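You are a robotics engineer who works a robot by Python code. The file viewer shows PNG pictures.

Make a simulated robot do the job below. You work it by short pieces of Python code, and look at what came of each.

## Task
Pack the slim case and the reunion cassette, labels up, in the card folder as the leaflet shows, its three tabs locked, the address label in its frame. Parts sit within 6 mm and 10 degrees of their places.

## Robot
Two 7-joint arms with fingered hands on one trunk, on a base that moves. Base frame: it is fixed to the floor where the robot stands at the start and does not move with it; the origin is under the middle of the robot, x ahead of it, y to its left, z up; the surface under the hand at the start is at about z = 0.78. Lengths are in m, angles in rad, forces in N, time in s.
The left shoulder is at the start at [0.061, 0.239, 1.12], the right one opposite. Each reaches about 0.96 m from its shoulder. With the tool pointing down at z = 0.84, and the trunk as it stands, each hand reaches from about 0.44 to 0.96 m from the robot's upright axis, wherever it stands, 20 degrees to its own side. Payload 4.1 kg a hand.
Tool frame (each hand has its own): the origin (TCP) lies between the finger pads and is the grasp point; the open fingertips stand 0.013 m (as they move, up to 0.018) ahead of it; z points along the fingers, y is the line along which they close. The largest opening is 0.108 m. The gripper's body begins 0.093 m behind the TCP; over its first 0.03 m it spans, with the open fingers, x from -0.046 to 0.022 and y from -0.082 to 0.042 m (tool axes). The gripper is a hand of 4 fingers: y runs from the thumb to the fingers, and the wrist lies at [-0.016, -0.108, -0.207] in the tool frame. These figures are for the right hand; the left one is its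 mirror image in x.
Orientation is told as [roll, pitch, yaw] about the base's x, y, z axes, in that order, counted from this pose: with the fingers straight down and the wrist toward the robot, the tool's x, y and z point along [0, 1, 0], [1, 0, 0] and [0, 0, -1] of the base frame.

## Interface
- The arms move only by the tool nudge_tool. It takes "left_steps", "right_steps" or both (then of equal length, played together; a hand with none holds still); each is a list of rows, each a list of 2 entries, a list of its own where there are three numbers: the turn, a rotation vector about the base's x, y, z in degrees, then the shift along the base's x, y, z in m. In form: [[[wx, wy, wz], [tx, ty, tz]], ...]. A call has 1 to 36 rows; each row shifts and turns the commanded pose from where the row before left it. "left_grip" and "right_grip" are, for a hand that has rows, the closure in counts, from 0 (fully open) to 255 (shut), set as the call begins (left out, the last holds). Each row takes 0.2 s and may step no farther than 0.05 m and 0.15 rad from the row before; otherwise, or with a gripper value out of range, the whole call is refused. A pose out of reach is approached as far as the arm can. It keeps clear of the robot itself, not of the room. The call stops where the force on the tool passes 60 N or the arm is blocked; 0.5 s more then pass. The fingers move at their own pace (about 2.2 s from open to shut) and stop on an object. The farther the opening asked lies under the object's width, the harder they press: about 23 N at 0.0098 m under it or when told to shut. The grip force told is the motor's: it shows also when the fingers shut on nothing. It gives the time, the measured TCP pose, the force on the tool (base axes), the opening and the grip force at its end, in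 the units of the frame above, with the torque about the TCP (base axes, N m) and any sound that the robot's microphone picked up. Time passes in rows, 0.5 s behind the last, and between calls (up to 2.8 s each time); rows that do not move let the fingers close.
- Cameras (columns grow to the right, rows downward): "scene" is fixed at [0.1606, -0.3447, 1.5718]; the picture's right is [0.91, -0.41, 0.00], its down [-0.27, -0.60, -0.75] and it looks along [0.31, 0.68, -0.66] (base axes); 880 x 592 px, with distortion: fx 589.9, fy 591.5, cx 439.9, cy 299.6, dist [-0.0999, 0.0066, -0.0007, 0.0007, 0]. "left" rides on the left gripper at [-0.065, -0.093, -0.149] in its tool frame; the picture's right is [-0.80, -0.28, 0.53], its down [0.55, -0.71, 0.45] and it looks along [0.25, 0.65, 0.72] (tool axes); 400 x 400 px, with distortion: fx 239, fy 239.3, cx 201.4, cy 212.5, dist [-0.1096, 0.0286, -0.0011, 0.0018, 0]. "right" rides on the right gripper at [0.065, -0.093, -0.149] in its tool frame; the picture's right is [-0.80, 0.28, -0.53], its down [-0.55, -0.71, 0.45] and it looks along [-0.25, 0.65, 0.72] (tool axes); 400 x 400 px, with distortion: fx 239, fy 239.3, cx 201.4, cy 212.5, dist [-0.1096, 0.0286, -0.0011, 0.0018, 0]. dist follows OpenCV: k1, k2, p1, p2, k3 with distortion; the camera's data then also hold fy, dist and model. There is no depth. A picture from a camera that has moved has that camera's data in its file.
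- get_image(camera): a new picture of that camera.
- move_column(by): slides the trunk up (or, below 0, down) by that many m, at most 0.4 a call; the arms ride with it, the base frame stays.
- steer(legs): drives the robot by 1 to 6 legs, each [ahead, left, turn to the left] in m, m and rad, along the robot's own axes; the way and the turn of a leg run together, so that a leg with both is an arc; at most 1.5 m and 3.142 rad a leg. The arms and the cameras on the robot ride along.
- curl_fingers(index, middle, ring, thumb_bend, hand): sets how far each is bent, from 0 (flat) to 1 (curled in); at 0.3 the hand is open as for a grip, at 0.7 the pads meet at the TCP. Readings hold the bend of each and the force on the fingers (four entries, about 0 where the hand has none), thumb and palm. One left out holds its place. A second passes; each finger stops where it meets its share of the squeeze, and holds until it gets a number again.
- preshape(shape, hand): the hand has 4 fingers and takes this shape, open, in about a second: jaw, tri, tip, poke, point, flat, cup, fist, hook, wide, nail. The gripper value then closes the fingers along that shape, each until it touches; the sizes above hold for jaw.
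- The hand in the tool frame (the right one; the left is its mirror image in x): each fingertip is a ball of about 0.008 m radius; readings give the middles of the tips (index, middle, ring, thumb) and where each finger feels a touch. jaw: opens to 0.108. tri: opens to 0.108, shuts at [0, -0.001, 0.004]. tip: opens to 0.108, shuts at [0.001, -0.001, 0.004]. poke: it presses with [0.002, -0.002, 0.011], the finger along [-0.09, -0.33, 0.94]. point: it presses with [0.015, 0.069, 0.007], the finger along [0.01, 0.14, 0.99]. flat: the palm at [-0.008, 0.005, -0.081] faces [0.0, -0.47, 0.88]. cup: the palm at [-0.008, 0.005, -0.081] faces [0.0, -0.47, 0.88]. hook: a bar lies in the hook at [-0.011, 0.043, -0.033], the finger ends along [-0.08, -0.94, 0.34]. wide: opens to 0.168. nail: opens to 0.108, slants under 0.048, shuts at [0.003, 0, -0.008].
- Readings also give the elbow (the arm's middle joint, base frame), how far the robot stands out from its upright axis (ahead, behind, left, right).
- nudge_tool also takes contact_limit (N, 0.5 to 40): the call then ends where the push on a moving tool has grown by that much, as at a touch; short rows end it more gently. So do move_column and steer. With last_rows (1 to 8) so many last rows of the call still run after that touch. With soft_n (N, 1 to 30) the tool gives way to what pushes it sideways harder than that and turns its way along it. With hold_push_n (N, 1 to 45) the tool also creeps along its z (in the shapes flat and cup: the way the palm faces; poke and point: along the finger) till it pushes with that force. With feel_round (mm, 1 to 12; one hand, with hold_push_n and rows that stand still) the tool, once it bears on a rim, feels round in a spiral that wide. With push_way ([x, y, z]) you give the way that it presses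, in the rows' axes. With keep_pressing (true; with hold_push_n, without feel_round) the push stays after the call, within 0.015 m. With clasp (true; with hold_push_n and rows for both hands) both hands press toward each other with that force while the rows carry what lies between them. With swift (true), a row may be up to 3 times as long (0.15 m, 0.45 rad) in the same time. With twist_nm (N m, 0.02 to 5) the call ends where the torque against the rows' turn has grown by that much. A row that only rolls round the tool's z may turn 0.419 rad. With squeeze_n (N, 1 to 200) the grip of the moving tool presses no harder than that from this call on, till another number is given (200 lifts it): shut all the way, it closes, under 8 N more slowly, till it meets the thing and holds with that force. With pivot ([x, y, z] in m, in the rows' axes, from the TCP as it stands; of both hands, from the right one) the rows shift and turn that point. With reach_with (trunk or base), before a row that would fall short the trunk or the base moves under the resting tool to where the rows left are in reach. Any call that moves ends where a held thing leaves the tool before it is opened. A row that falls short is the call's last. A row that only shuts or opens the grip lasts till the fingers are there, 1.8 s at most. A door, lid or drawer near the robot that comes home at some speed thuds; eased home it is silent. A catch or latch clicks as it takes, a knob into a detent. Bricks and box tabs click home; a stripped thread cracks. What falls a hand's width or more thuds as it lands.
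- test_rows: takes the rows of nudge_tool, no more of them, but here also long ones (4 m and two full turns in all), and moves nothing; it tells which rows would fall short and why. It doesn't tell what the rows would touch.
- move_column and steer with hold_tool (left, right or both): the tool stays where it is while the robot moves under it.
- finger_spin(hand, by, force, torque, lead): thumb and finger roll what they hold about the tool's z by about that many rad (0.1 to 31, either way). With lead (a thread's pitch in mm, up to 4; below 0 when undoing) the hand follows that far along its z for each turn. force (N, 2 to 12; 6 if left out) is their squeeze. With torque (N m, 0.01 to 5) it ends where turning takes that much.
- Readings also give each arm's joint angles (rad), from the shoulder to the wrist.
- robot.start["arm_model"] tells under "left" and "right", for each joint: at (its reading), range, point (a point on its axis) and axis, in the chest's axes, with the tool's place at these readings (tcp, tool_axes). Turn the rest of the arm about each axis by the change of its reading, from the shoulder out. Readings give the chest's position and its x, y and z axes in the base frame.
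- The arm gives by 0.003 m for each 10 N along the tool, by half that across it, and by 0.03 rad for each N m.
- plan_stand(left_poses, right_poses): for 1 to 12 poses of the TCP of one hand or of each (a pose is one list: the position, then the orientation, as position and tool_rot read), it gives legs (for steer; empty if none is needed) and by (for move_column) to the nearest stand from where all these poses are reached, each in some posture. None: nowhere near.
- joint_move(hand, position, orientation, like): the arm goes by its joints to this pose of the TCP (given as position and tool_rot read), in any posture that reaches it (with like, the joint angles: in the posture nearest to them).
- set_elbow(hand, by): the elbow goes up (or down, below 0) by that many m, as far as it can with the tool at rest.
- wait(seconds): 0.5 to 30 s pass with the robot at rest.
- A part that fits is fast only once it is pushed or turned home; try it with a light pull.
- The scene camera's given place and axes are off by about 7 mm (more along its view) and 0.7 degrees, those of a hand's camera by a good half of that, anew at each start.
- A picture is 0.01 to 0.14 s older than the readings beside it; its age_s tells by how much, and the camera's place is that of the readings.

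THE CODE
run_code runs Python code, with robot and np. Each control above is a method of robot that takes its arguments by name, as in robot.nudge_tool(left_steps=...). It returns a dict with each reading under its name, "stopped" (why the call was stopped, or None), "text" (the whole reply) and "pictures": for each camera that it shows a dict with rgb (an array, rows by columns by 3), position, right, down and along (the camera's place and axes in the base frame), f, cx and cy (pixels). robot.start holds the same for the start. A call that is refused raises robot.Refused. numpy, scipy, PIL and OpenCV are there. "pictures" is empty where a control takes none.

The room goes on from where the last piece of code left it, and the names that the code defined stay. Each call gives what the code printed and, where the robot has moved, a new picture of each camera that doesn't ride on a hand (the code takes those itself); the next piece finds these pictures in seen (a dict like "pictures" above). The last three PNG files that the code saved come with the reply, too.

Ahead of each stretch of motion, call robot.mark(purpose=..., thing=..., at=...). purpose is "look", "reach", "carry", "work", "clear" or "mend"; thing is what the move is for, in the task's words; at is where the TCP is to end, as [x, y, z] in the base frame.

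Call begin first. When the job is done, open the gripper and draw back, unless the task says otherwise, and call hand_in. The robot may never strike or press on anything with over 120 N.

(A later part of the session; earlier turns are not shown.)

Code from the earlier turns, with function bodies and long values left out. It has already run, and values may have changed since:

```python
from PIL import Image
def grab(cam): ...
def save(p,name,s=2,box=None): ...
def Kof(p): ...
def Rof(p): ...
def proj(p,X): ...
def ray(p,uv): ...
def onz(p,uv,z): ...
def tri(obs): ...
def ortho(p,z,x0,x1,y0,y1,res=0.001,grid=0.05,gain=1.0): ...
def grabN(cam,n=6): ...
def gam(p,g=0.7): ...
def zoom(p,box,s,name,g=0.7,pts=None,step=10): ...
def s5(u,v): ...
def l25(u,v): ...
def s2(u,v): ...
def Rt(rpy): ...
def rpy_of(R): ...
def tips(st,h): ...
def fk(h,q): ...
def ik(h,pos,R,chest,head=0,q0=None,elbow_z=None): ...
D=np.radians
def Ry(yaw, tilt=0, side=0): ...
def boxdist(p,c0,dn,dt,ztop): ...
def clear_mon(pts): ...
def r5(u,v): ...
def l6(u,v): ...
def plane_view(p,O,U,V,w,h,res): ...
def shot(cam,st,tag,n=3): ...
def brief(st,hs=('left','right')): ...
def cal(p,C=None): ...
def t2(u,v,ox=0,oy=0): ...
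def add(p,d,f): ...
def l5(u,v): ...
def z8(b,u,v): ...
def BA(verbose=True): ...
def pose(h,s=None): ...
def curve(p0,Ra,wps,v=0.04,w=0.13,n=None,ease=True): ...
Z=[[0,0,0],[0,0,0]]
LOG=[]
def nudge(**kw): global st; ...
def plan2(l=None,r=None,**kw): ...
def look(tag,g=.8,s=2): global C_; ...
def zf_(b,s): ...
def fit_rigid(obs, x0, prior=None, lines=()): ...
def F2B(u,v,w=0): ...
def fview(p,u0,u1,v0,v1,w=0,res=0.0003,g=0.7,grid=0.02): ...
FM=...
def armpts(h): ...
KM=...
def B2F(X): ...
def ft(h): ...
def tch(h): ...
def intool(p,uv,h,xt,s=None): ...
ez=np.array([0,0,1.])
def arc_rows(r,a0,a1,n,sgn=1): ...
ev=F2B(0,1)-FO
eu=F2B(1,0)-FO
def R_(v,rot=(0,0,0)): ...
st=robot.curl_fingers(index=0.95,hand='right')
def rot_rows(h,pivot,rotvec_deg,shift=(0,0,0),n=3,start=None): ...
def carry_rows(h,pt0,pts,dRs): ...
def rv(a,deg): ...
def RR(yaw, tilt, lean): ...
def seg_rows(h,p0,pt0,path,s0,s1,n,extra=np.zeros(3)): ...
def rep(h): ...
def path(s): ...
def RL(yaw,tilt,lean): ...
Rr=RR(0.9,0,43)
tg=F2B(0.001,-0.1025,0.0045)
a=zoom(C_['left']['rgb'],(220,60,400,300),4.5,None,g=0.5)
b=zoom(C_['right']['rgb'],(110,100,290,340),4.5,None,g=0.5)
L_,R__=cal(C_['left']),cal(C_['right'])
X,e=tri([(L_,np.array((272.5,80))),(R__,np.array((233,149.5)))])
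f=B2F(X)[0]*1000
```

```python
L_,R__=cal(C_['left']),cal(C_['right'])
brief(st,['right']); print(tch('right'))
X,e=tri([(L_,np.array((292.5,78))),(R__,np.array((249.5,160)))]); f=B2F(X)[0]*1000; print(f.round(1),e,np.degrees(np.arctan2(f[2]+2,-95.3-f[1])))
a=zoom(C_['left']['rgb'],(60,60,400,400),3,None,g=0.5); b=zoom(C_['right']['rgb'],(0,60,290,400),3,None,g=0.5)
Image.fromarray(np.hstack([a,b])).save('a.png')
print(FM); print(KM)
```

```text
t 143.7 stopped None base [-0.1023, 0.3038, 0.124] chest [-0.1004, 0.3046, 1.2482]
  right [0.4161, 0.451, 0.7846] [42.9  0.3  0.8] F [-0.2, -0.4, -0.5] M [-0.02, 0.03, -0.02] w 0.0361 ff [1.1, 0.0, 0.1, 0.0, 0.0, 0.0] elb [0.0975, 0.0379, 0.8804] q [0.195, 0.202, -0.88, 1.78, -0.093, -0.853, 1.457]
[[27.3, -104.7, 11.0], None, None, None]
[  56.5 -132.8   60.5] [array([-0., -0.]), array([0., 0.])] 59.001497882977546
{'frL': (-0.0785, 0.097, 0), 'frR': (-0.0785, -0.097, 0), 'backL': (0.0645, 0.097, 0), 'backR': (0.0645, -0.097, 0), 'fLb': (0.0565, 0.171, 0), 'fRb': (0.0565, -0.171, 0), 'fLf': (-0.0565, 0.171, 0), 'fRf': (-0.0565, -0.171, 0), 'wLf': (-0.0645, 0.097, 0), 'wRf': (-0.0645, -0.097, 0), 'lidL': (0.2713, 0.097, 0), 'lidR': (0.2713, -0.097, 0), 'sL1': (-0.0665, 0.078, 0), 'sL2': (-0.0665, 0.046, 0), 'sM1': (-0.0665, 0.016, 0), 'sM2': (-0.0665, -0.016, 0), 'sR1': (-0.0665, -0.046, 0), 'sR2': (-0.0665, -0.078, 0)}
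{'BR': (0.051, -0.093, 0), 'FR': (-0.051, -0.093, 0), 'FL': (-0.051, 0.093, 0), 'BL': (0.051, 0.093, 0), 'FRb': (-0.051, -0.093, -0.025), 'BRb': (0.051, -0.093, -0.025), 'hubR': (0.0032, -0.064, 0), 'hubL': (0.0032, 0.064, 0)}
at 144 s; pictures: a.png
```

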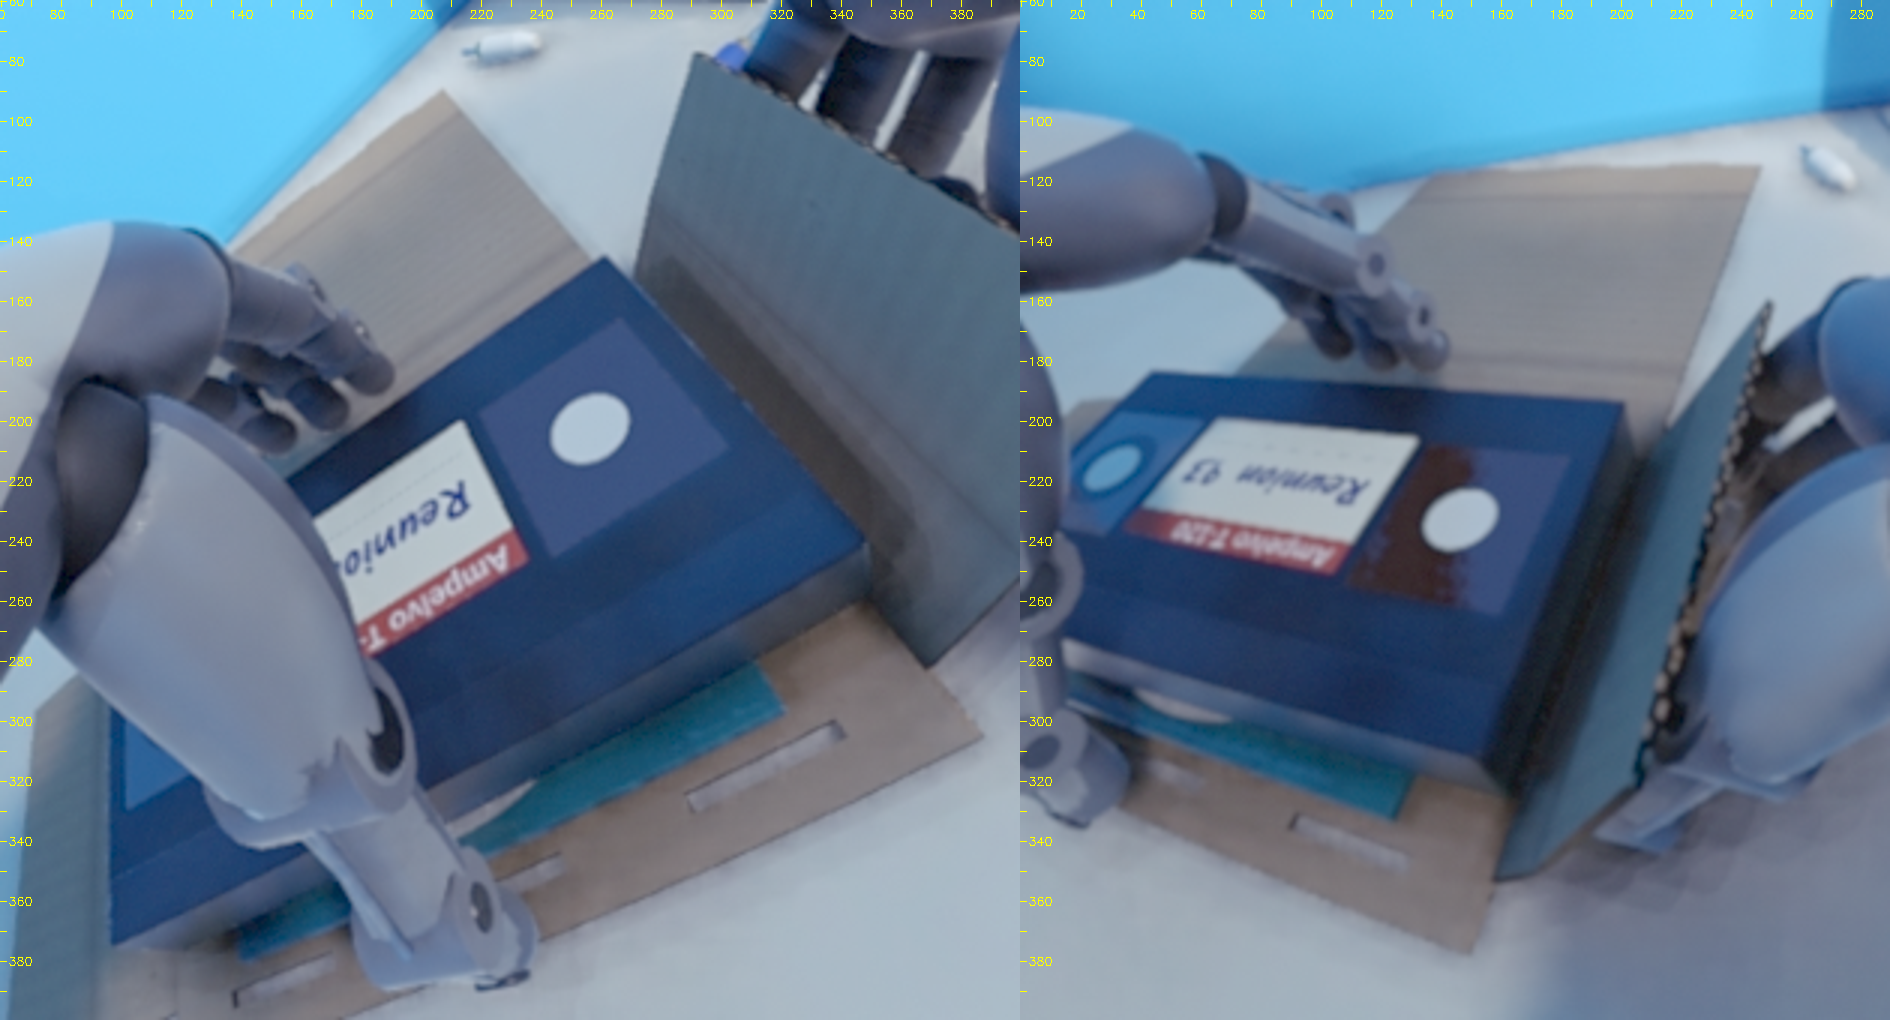

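```python
Rl=Ry(0.9+5.9,-1.5)
robot.mark(purpose='reach',thing='left side wall of the card folder',at=F2B(0,0.186,0.012).tolist())
nudge(**plan2(l=[(F2B(-0.003,-0.008,0.050),None),(F2B(0,0.06,0.072),Ry(3,-3)),(F2B(0,0.13,0.062),Ry(5,-2))],v=0.035))
st=robot.preshape(shape='nail',hand='left')
kw=plan2(l=[(F2B(0,0.178,0.04),Rl),(F2B(0,0.187,0.012),Rl)],v=0.014)
nudge(**kw,left_grip=182,squeeze_n=25); brief(st); print(ft('left'),st['left_fingertips'],clear_mon(armpts('left')))
look('c13')
```

```text
t 148.2 stopped None base [-0.1023, 0.3038, 0.124] chest [-0.0999, 0.3053, 1.2476]
  left [0.4097, 0.743, 0.7922] [-0.1 -1.3  6.7] F [-1.1, 0.1, 0.1] M [0.0, 0.02, 0.02] w 0.035 ff [0.0, 0.1, 0.0, 0.0, 0.0, 0.0] elb [0.0072, 0.9003, 1.1027] q [0.36, 1.187, -0.988, 1.963, 0.286, -0.833, 1.241]
  right [0.4161, 0.451, 0.7846] [42.9  0.3  0.7] F [0.2, -0.8, -1.2] M [0.04, 0.01, -0.01] w 0.0368 ff [0.7, 0.0, 0.0, 0.1, 0.0, 0.0] elb [0.0981, 0.0358, 0.8803] q [0.195, 0.204, -0.88, 1.784, -0.091, -0.855, 1.457]
[[24.0, 189.1, 16.4], [-5.8, 196.5, 60.9], [-11.6, 212.9, 69.4], [-27.3, 186.0, 17.7]] [[-0.0007, 0.0239, -0.0067], [0.0096, -0.0039, -0.0518], [0.0265, -0.0078, -0.0604], [0.0014, -0.0274, -0.0091]] 0.12421096975033226
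at 148 s; pictures: scene, hands.png
```

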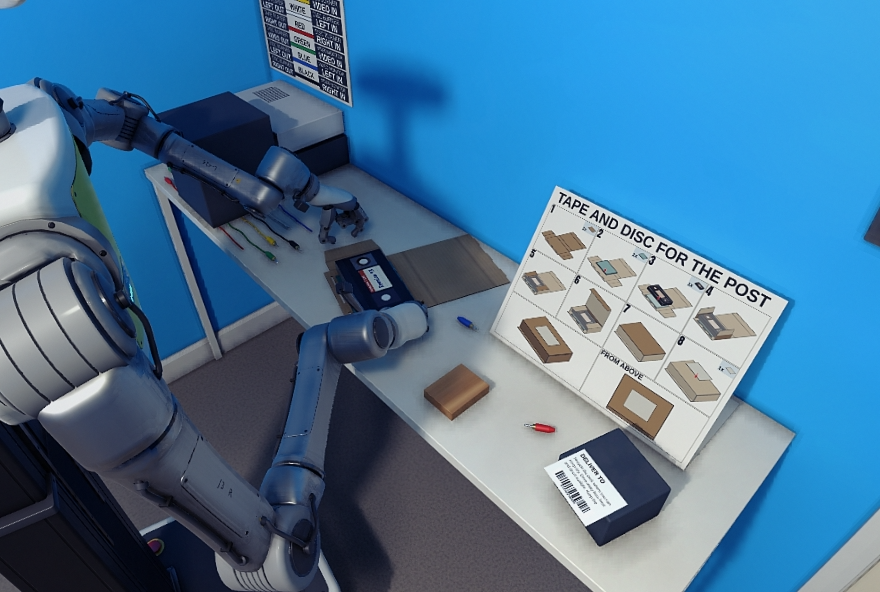

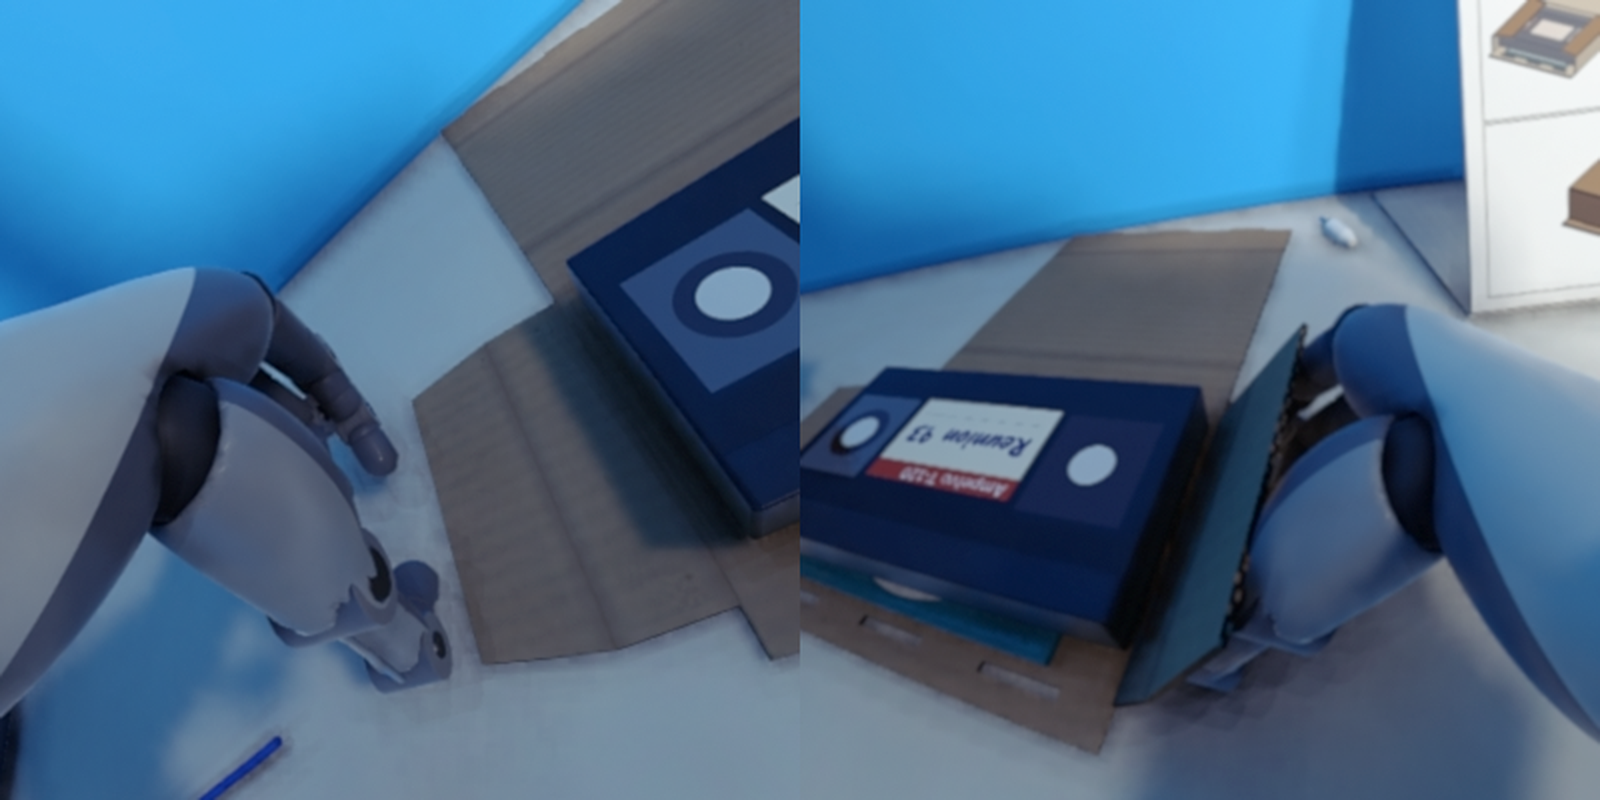

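```python
L_,R__=cal(C_['left']),cal(C_['right'])
print((B2F(onz(L_,[(206,200.3),(241.3,331),(276,151),(369.5,304),(385.5,329.5),(221,66)],0.7822))*1000).round(1))
print((B2F(onz(L_,[(283.3,131.3)],0.812))*1000).round(1))
print((B2F(onz(R__,[(150,376),(245,115),(157,352.5)],0.7822))*1000).round(1))
print((B2F(onz(R__,[(200,193.5),(43,184)],0.812))*1000).round(1))
zoom(C_['left']['rgb'],(160,40,400,360),4,'a.png',g=0.55);
```

```text
[[ 57.  176.1  -0.8]
 [-54.4 176.7  -0.8]
 [ 65.5 103.8  -0.8]
 [-64.3 104.7  -0.8]
 [-77.3 104.3  -0.8]
 [267.5 100.   -0.8]]
[[48.3 95.3 29. ]]
[[-79.7 -94.6  -0.8]
 [269.3 -94.7  -0.8]
 [-66.1 -93.6  -0.8]]
[[ 51.3 -92.1  29. ]
 [ 47.3  92.1  29. ]]
at 148 s; pictures: a.png
```

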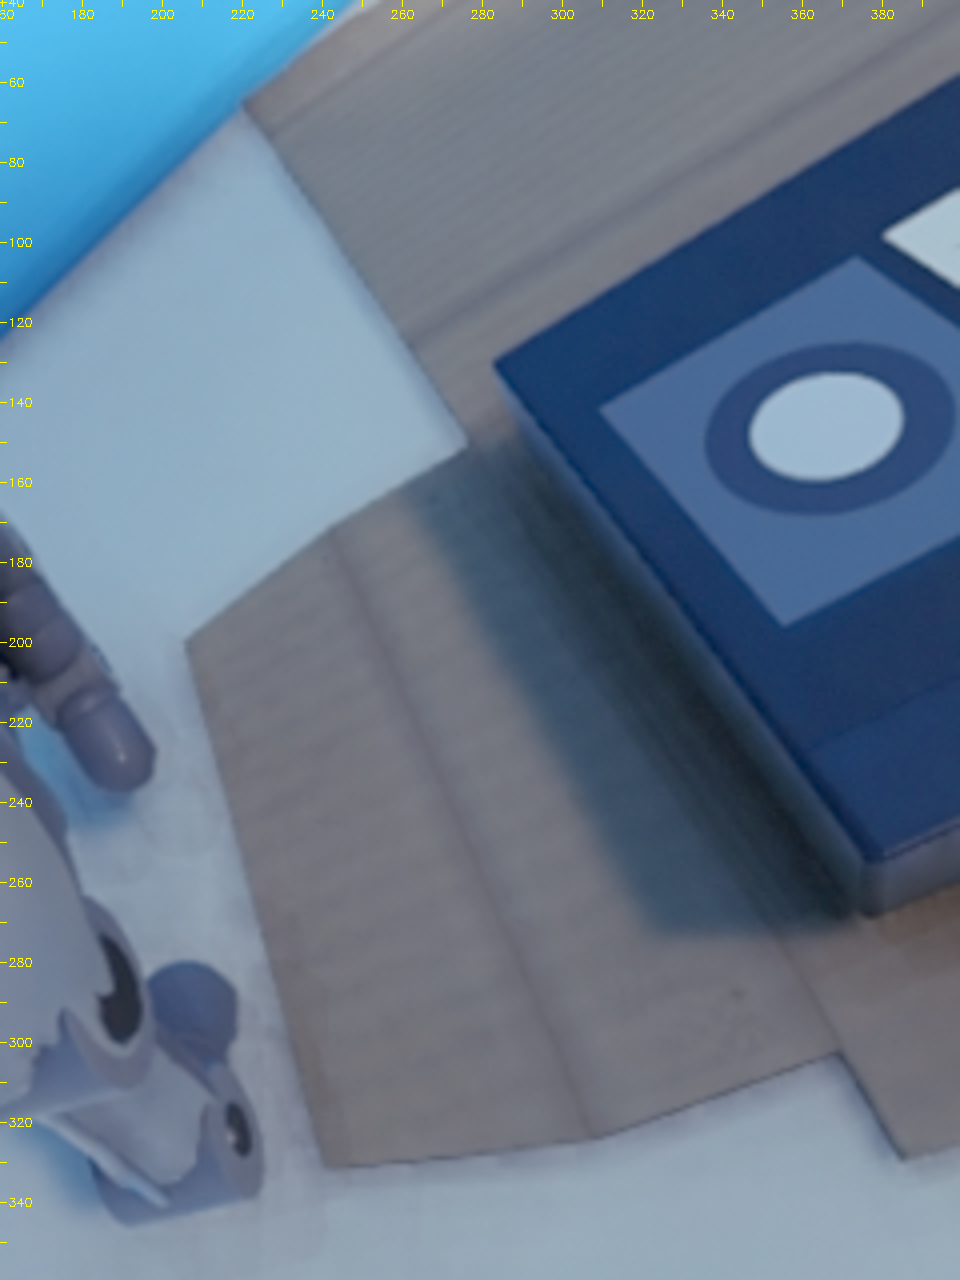

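```python
robot.mark(purpose='work',thing='left side wall of the card folder',at=F2B(0,0.172,-0.002).tolist())
nudge(left_steps=[R_(-ez*0.004),R_(-ez*0.004),R_(-ez*0.002)]); F=rep('left'); print(B2F(pose('left')[0]))
rows=[R_(-ez*0.0008),Z,R_(-ev*0.002),R_(-ev*0.003),R_(-ev*0.003),R_(-ev*0.003),R_(-ev*0.002)]+[Z]*2
nudge(left_steps=rows,hold_push_n=2,push_way=[0,0,-1]); F=rep('left'); print(B2F(pose('left')[0])); rep('right')
look('c14')
```

```text
149.5 None [-0.1 -1.2  6.9] F [-0.4  0.1  0. ] ff [0.0, 0.0, 0.1, 0.1, 0.2, 0.1] 
   tips [22.4, 188.0, 9.9] [-24.1, 184.2, 10.5] touch []
[[-1.42138026e-04  1.86585538e-01  1.20000000e-03]]
151.6 None [ 0.2 -1.3  6.7] F [-1.02  7.68  2.3 ] ff [0.0, 0.0, 0.0, 0.0, 8.7, 0.0] 
   tips [22.0, 178.2, 6.8] [-25.2, 175.3, 6.2] touch [None, None, None, [-21.6, 170.9, -1.5]]
[[-0.00049214  0.17688979 -0.0019    ]]
151.6 None [42.7  0.3  0.6] F [ 0.98 -6.36  0.09] ff [4.4, 0.1, 0.0, 0.0, 1.5, 0.0] 
   tips [29.9, -109.5, 7.6] [-22.5, -113.5, 7.7] touch [[28.2, -104.2, 5.1], None, None, [-20.1, -105.4, 7.6]]
at 152 s; pictures: scene, hands.png
```

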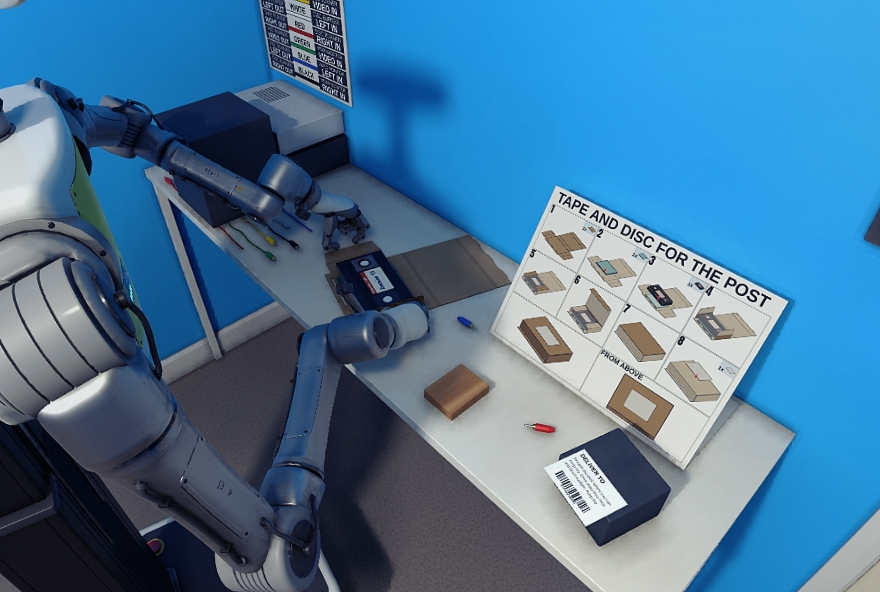

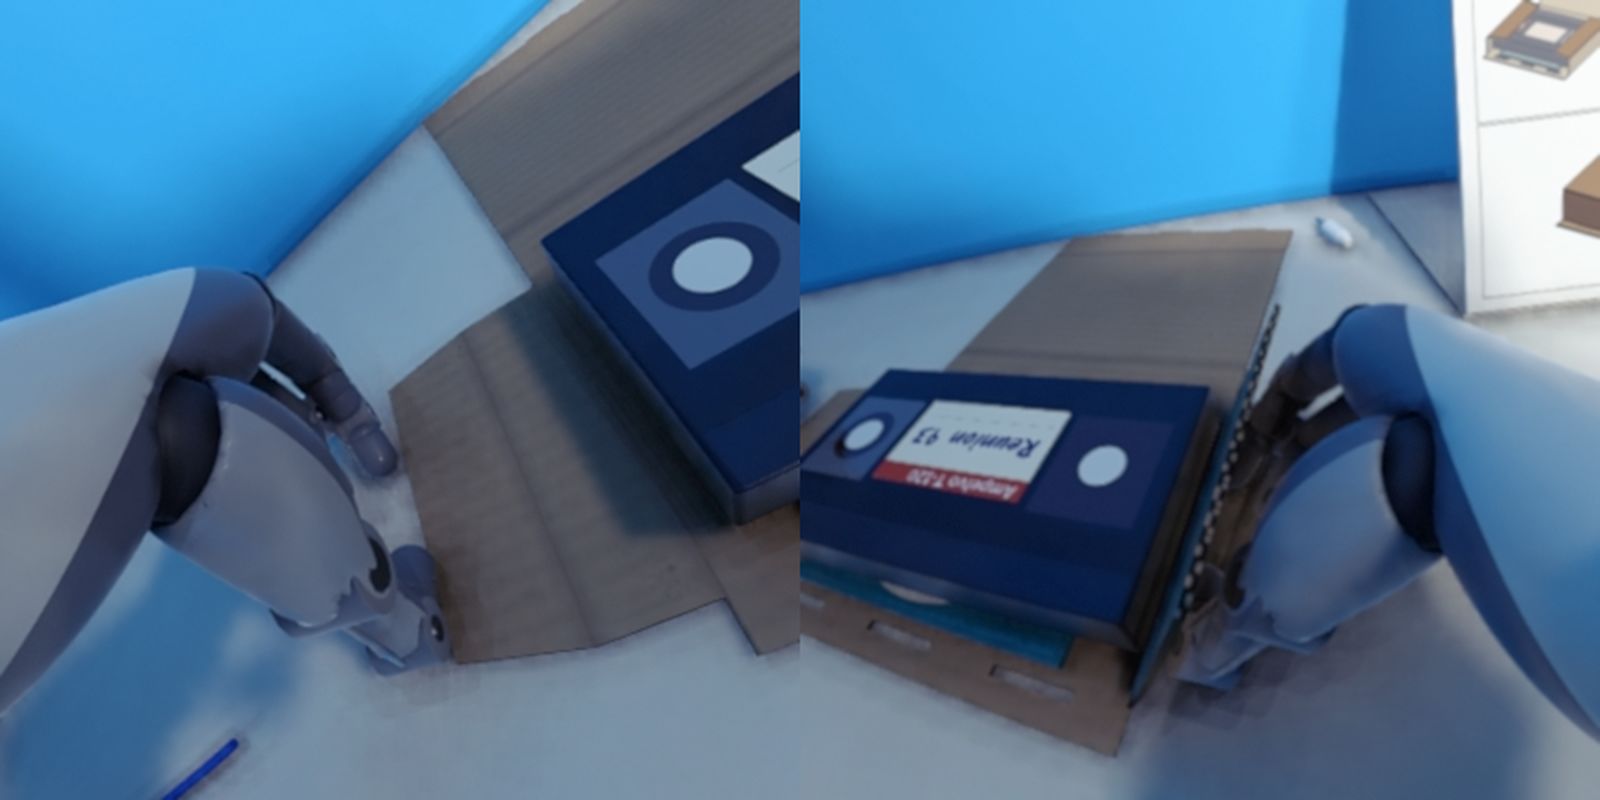

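```python
p0,Ra=pose('left'); N0=F2B(*(np.array(tch('left')[3])/1000))
def path(s):
    if s<=1:
        a=D(13*s); return -ev*0.071*(1-np.cos(a))+ez*(0.071*np.sin(a)+0.0012*min(1,s*12)), rv(eu,-12*s**1.5)*rv(ez,2.5*min(1,2*s))*rv(ev,20*max(0,s-0.06)/0.94)
    t=s-1; a=D(13+6*t); return -ev*0.071*(1-np.cos(a))+ez*(0.071*np.sin(a)+0.0012), rv(ez,-3*t)*rv(eu,-12-14*t)*rv(ez,2.5)*rv(ev,20)
robot.mark(purpose='work',thing='left side wall of the card folder',at=(N0+path(2)[0]+path(2)[1].apply(p0-N0)).tolist())
ex=-ev*0.0005
for s0,s1,n in [(0,1,12),(1,2,7)]:
    nudge(left_steps=seg_rows('left',p0,N0,path,s0,s1,n,ex)+[Z]*2); F=rep('left'); print(clear_mon(armpts('left')),st['right_contact_force'])
    if F[1]<2: break
    ex=-ev*np.clip((8-F[1])*0.0006,-0.001,0.002)
look('c15')
```

```text
154.7 None [-10.1  19.9   5.6] F [-0.8   7.6  -0.02] ff [0.0, 0.0, 0.0, 0.1, 8.7, 0.1] 
   tips [22.5, 176.3, 5.9] [-21.1, 174.3, 22.4] touch [None, None, None, [-19.7, 168.2, 12.8]]
0.12982530156071462 [1.3, -9.7, 0.5]
156.6 None [-25.5  20.5  -2.8] F [-0.99  7.88  0.68] ff [0.1, 0.1, 0.1, 0.0, 7.5, 0.0] 
   tips [21.8, 168.5, 12.9] [-21.6, 172.9, 29.5] touch [None, None, None, [-20.3, 164.3, 23.2]]
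0.12209037328104824 [1.5, -8.4, -1.2]
at 157 s; pictures: scene, hands.png
```

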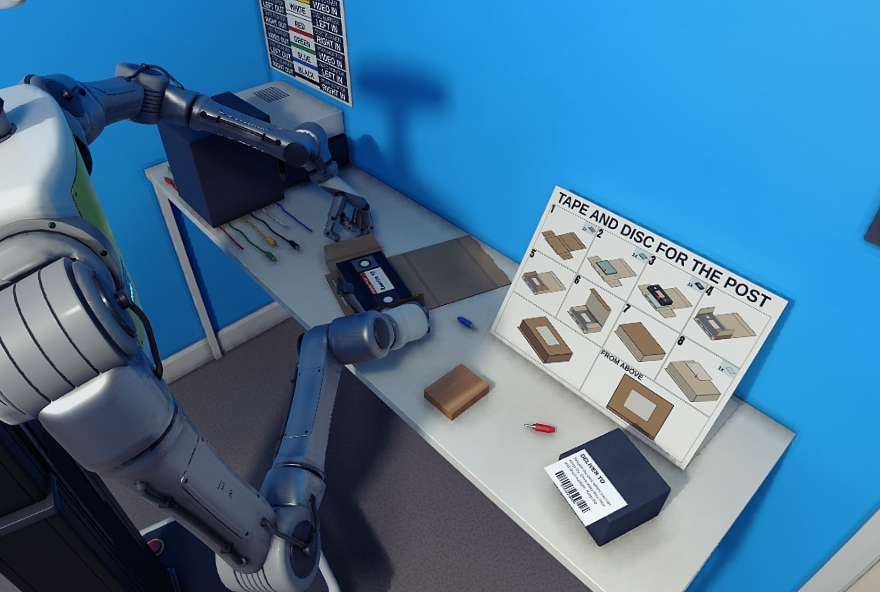

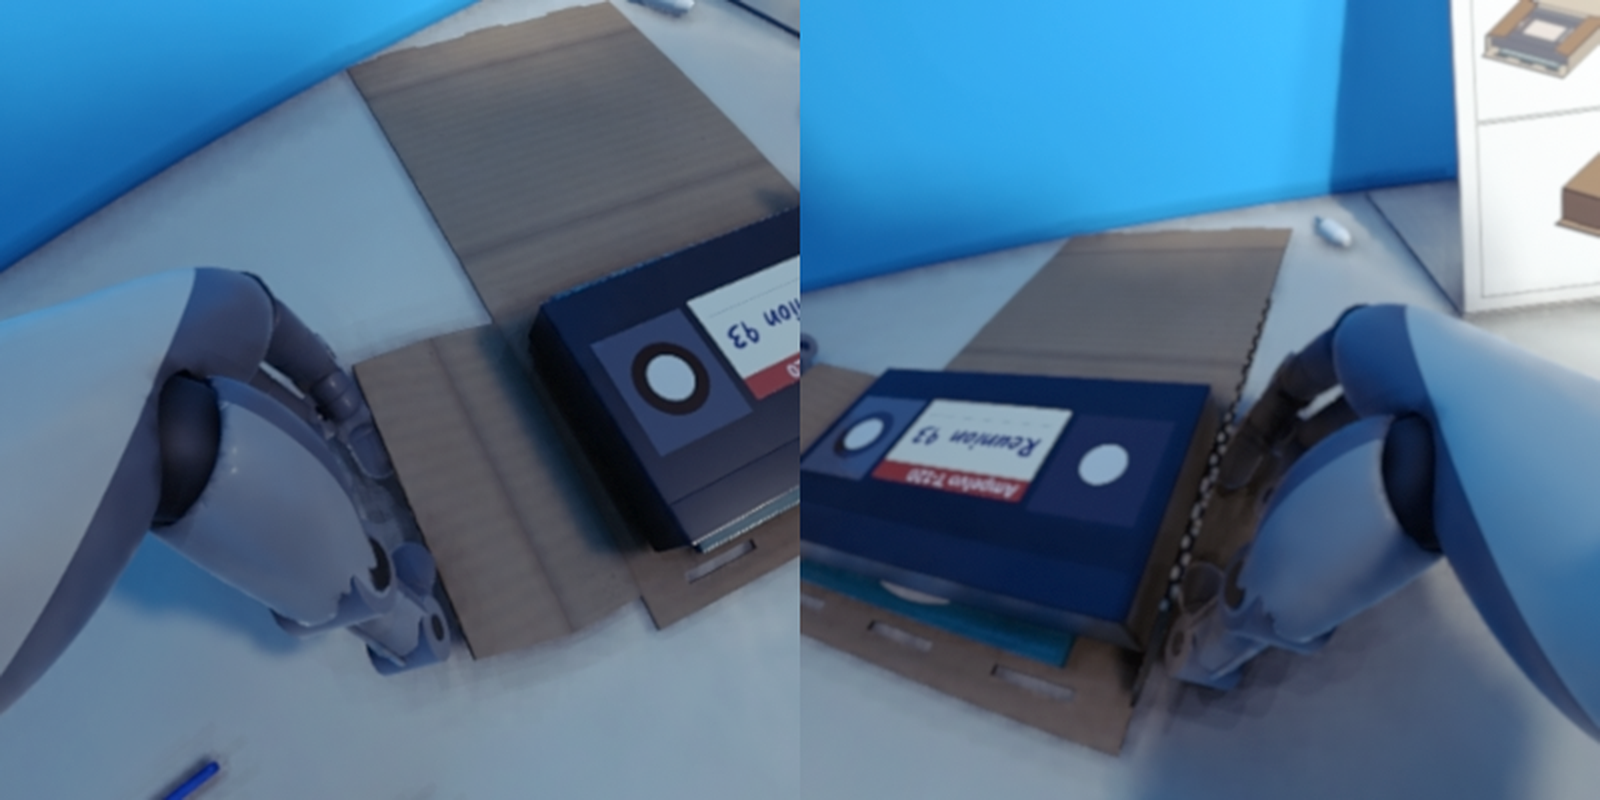

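```python
p0,Ra=pose('left'); N0=F2B(0.044,0.1665,0.0225)
def path(s):
    t=max(0,s-0.2)/0.8; k=min(1,s/0.25); a0=D(20); a=a0+D(18*t)
    return -ev*(0.071*(np.cos(a0)-np.cos(a))+0.0023*k)+ez*0.071*(np.sin(a)-np.sin(a0)), rv(eu,-4*t)*rv(ev,-17*t)*rv(ez,-6.5*k)
robot.mark(purpose='work',thing='left side wall of the card folder',at=(N0+path(1)[0]+path(1)[1].apply(p0-N0)).tolist())
nudge(left_steps=seg_rows('left',p0,N0,path,0,1,13)+[Z]*2); F=rep('left'); print(clear_mon(armpts('left')),st['right_contact_force'],B2F(pose('left')[0]))
look('c16')
```

```text
159.7 None [-26.4   2.9  -8.4] F [0.29 4.01 0.7 ] ff [3.8, 0.0, 0.0, 0.0, 0.0, 0.0] 
   tips [26.3, 156.7, 24.8] [-19.3, 165.9, 27.3] touch [[48.9, 155.8, 42.8], None, None, None]
0.09984225052514278 [-0.7, -4.4, -0.7] [[0.00311042 0.15763177 0.0182    ]]
at 160 s; pictures: scene, hands.png
```

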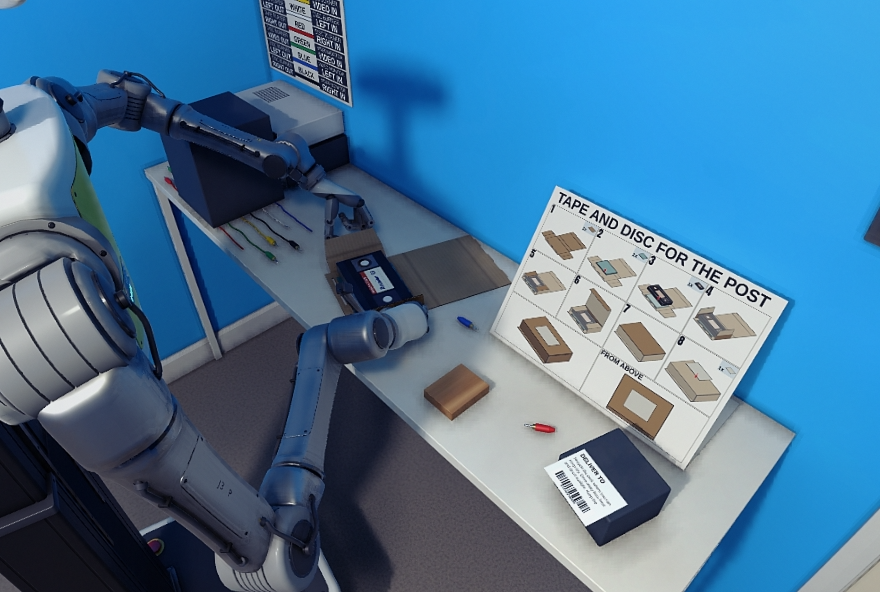

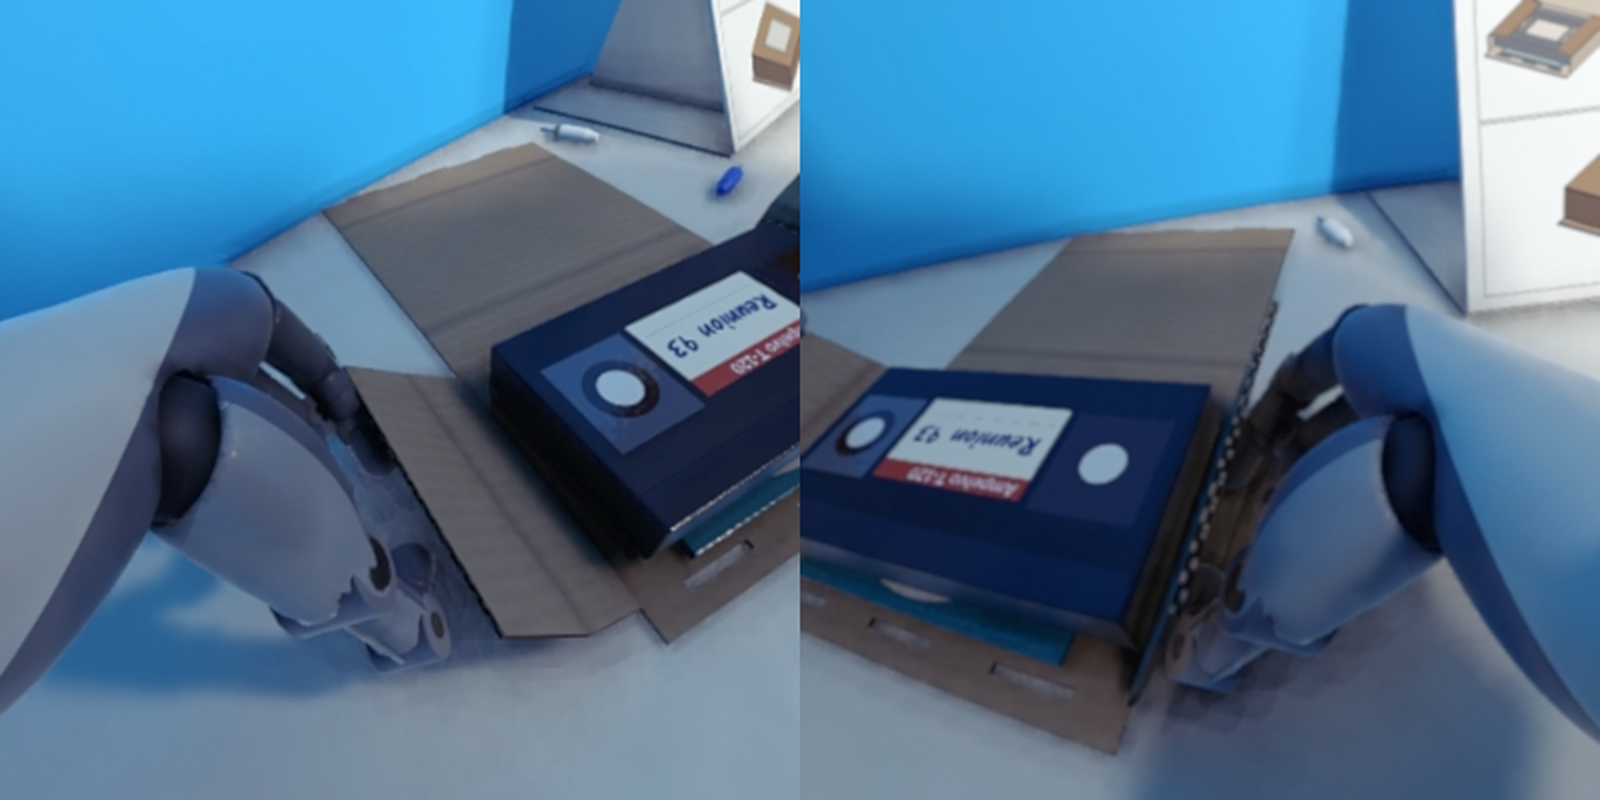

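```python
print(B2F(pose('right')[0]))
kw=plan2(l=[(F2B(0.002,0.141,0.033),RL(0.3,0,33)),(F2B(0.001,0.122,0.040),RL(0.9,0,37)),(F2B(0.001,0.1005,0.041),RL(0.9,0,38))],
         r=[(F2B(0.002,-0.107,0.015),RR(0.9,0,42)),(F2B(0.001,-0.105,0.028),RR(0.9,0,40)),(F2B(0.001,-0.1,0.041),RR(0.9,0,38))],v=0.007,w=0.07)
print(len(kw['left_steps']),robot.test_rows(**kw)['text'])
robot.mark(purpose='work',thing='both side walls of the card folder',at=F2B(0.001,0.1005,0.041).tolist())
nudge(left_steps=kw['left_steps']+[Z]*3,right_steps=kw['right_steps']+[Z]*3); rep('left'); rep('right'); print(clear_mon(armpts('left')),B2F(pose('left')[0]),B2F(pose('right')[0]))
look('c17')
```

```text
[[ 0.00264216 -0.10539245  0.0017    ]]
11 every row is in reach
left fingertips at the last pose, as now bent (base frame): [[0.435, 0.659, 0.832], [0.407, 0.693, 0.86], [0.403, 0.712, 0.856], [0.388, 0.659, 0.832]]
right fingertips at the last pose, as now bent (base frame): [[0.441, 0.454, 0.83], [0.412, 0.419, 0.858], [0.408, 0.399, 0.855], [0.388, 0.45, 0.831]]
163.0 None [-37.9   0.3   0.7] F [-0.48  5.28  0.01] ff [4.9, 0.0, 0.0, 0.0, 0.0, 0.1] 
   tips [24.5, 105.2, 47.7] [-22.1, 107.0, 47.8] touch [[22.9, 95.5, 43.2], None, None, None]
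163.0 None [38.3  0.1  1. ] F [ 0.01 -5.66 -1.71] ff [5.4, 0.0, 0.1, 0.0, 0.1, 0.0] 
   tips [27.9, -102.5, 46.1] [-23.7, -105.0, 46.3] touch [[25.8, -95.1, 43.2], None, None, None]
0.10146989784273462 [[0.0017335  0.10094628 0.0408    ]] [[ 0.0023381  -0.09918701  0.0404    ]]
at 163 s; pictures: scene, hands.png
```

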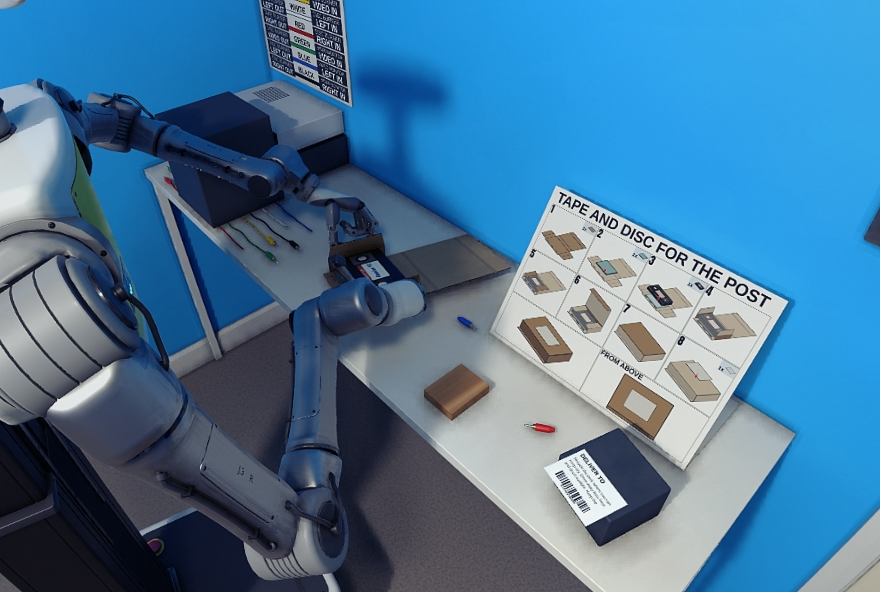

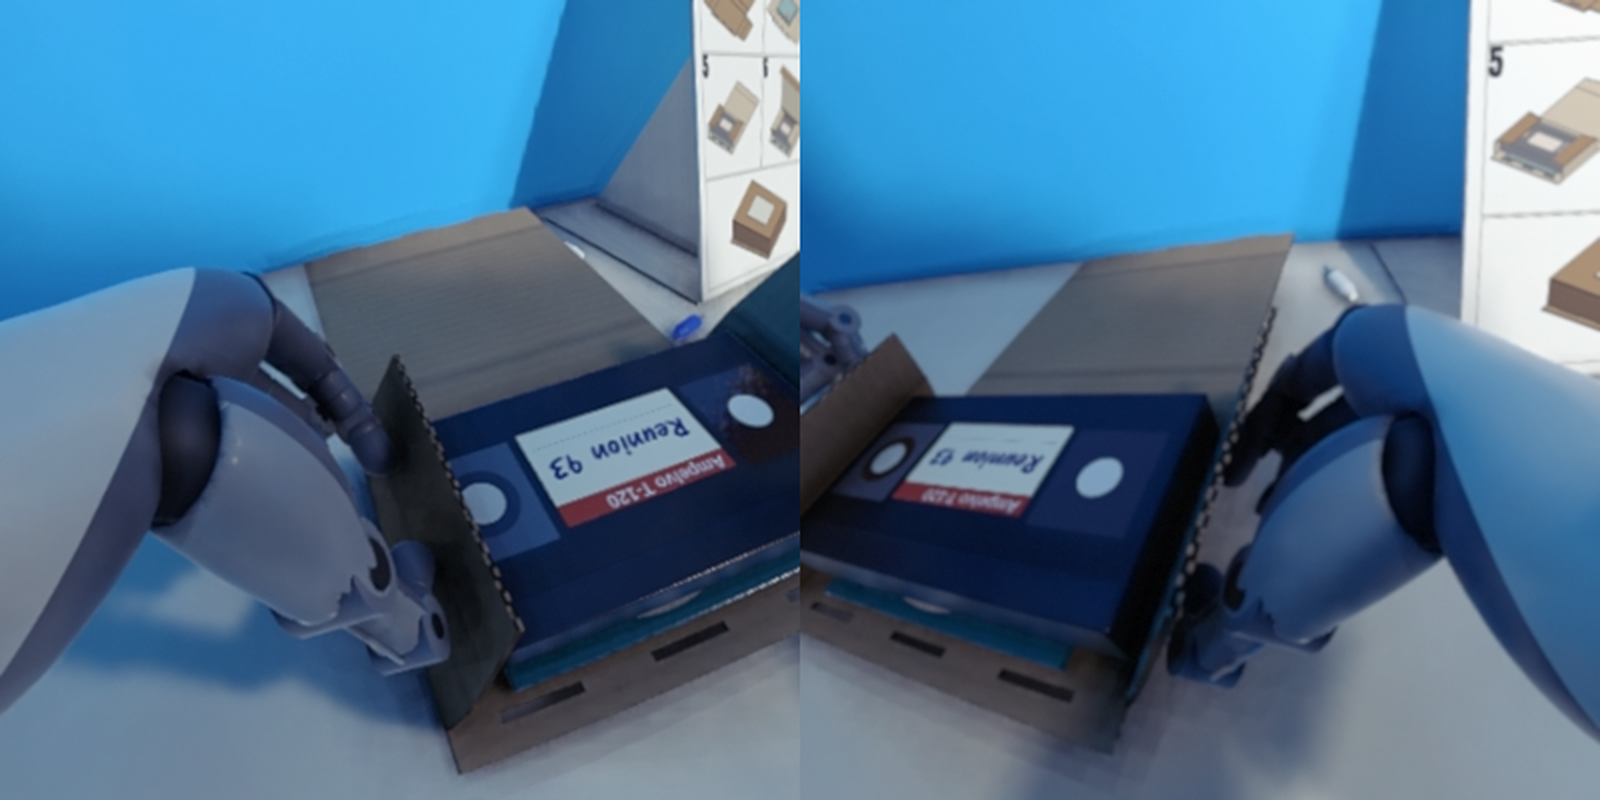

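```python
a=zoom(C_['left']['rgb'],(140,90,400,400),3.6,None,g=0.5); b=zoom(C_['right']['rgb'],(0,90,260,400),3.6,None,g=0.5)
Image.fromarray(np.hstack([a,b])).save('a.png')
L_,R__=cal(C_['left']),cal(C_['right'])
for nm,a,b in [('lidR',(263,103.5),(246.5,117.5)),('cassBR',(363,167),(202.5,197.5)),('flapL far',(197.5,177.5),(46.5,167.5)),('hubR',(375,206),(150,238.5)),('hubL',(242,252),(43.5,229))]:
    X,e=tri([(L_,np.array(a)),(R__,np.array(b))]); print(nm,(B2F(X)[0]*1000).round(1),e)
```

```text
lidR [271.7 -90.5  34.3] [array([-0. ,  0.4]), array([ 0. , -0.5])]
cassBR [ 49.9 -86.5  63.2] [array([0., 0.]), array([ 0., -0.])]
flapL far [54.8 91.  70.3] [array([0.2, 1.2]), array([ 0. , -0.9])]
hubR [  1.8 -58.4  59.2] [array([0.1, 0.4]), array([ 0.1, -0.4])]
hubL [ 0.3 68.2 36.5] [array([0.2, 0.9]), array([ 0.2, -0.7])]
at 163 s; pictures: a.png
```

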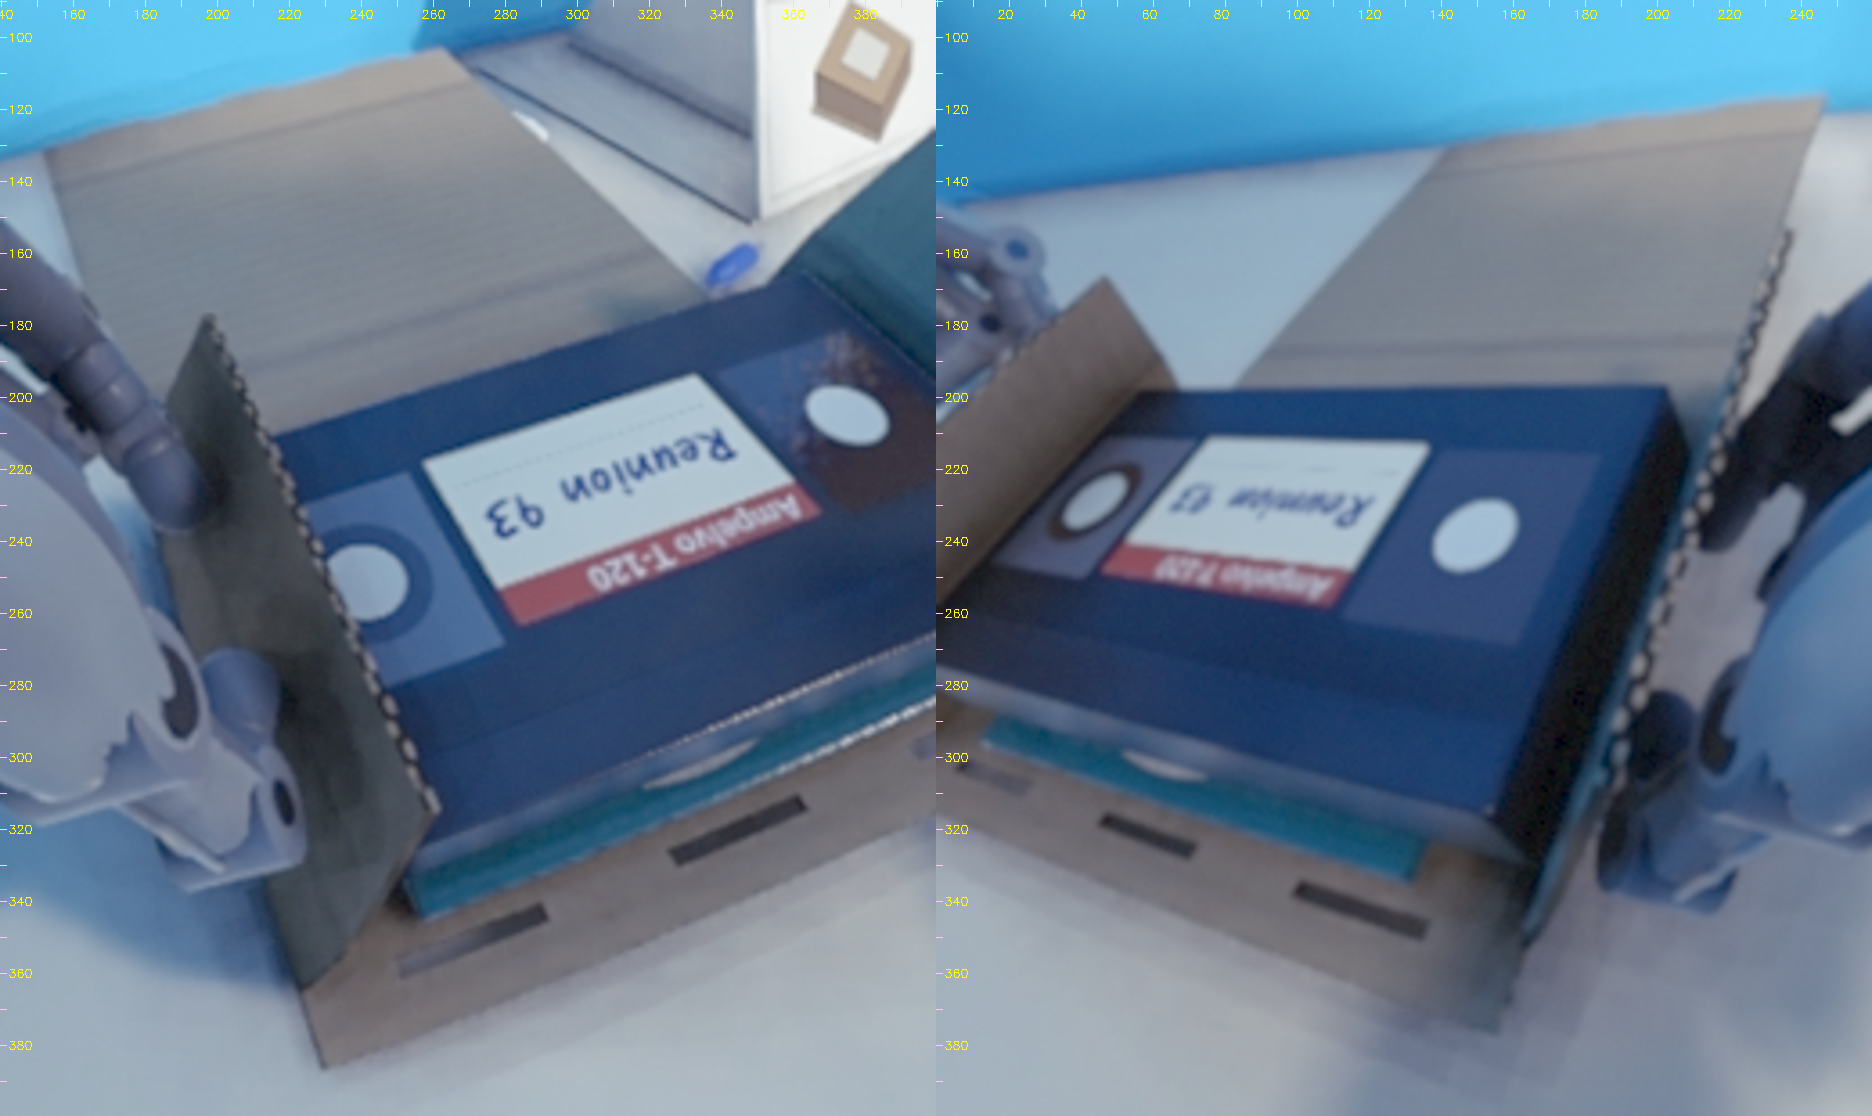

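```python
robot.mark(purpose='mend',thing='card folder (set its right side down again)',at=F2B(0.002,-0.106,0.003).tolist())
kw=plan2(r=[(F2B(0.002,-0.1035,0.018),RR(0.9,0,40)),(F2B(0.002,-0.105,0.003),RR(0.9,0,41))],v=0.007,w=0.07)
nudge(right_steps=kw['right_steps']+[Z]*2); rep('right'); rep('left')
look('c18')
```

```text
165.0 None [40.6  0.1  1.2] F [ 0.08 -0.88 -1.75] ff [1.8, 0.0, 0.0, 0.0, 0.0, 0.1] 
   tips [25.3, -109.4, 10.4] [-25.7, -111.2, 9.1] touch [[25.4, -104.3, 13.3], None, None, None]
165.0 None [-37.9   0.3   0.6] F [-0.07  1.35 -0.42] ff [1.3, 0.1, 0.0, 0.0, 0.0, 0.0] 
   tips [25.1, 103.1, 49.3] [-22.9, 105.1, 49.4] touch [[21.9, 94.3, 44.1], None, None, None]
at 165 s; pictures: scene, hands.png
```

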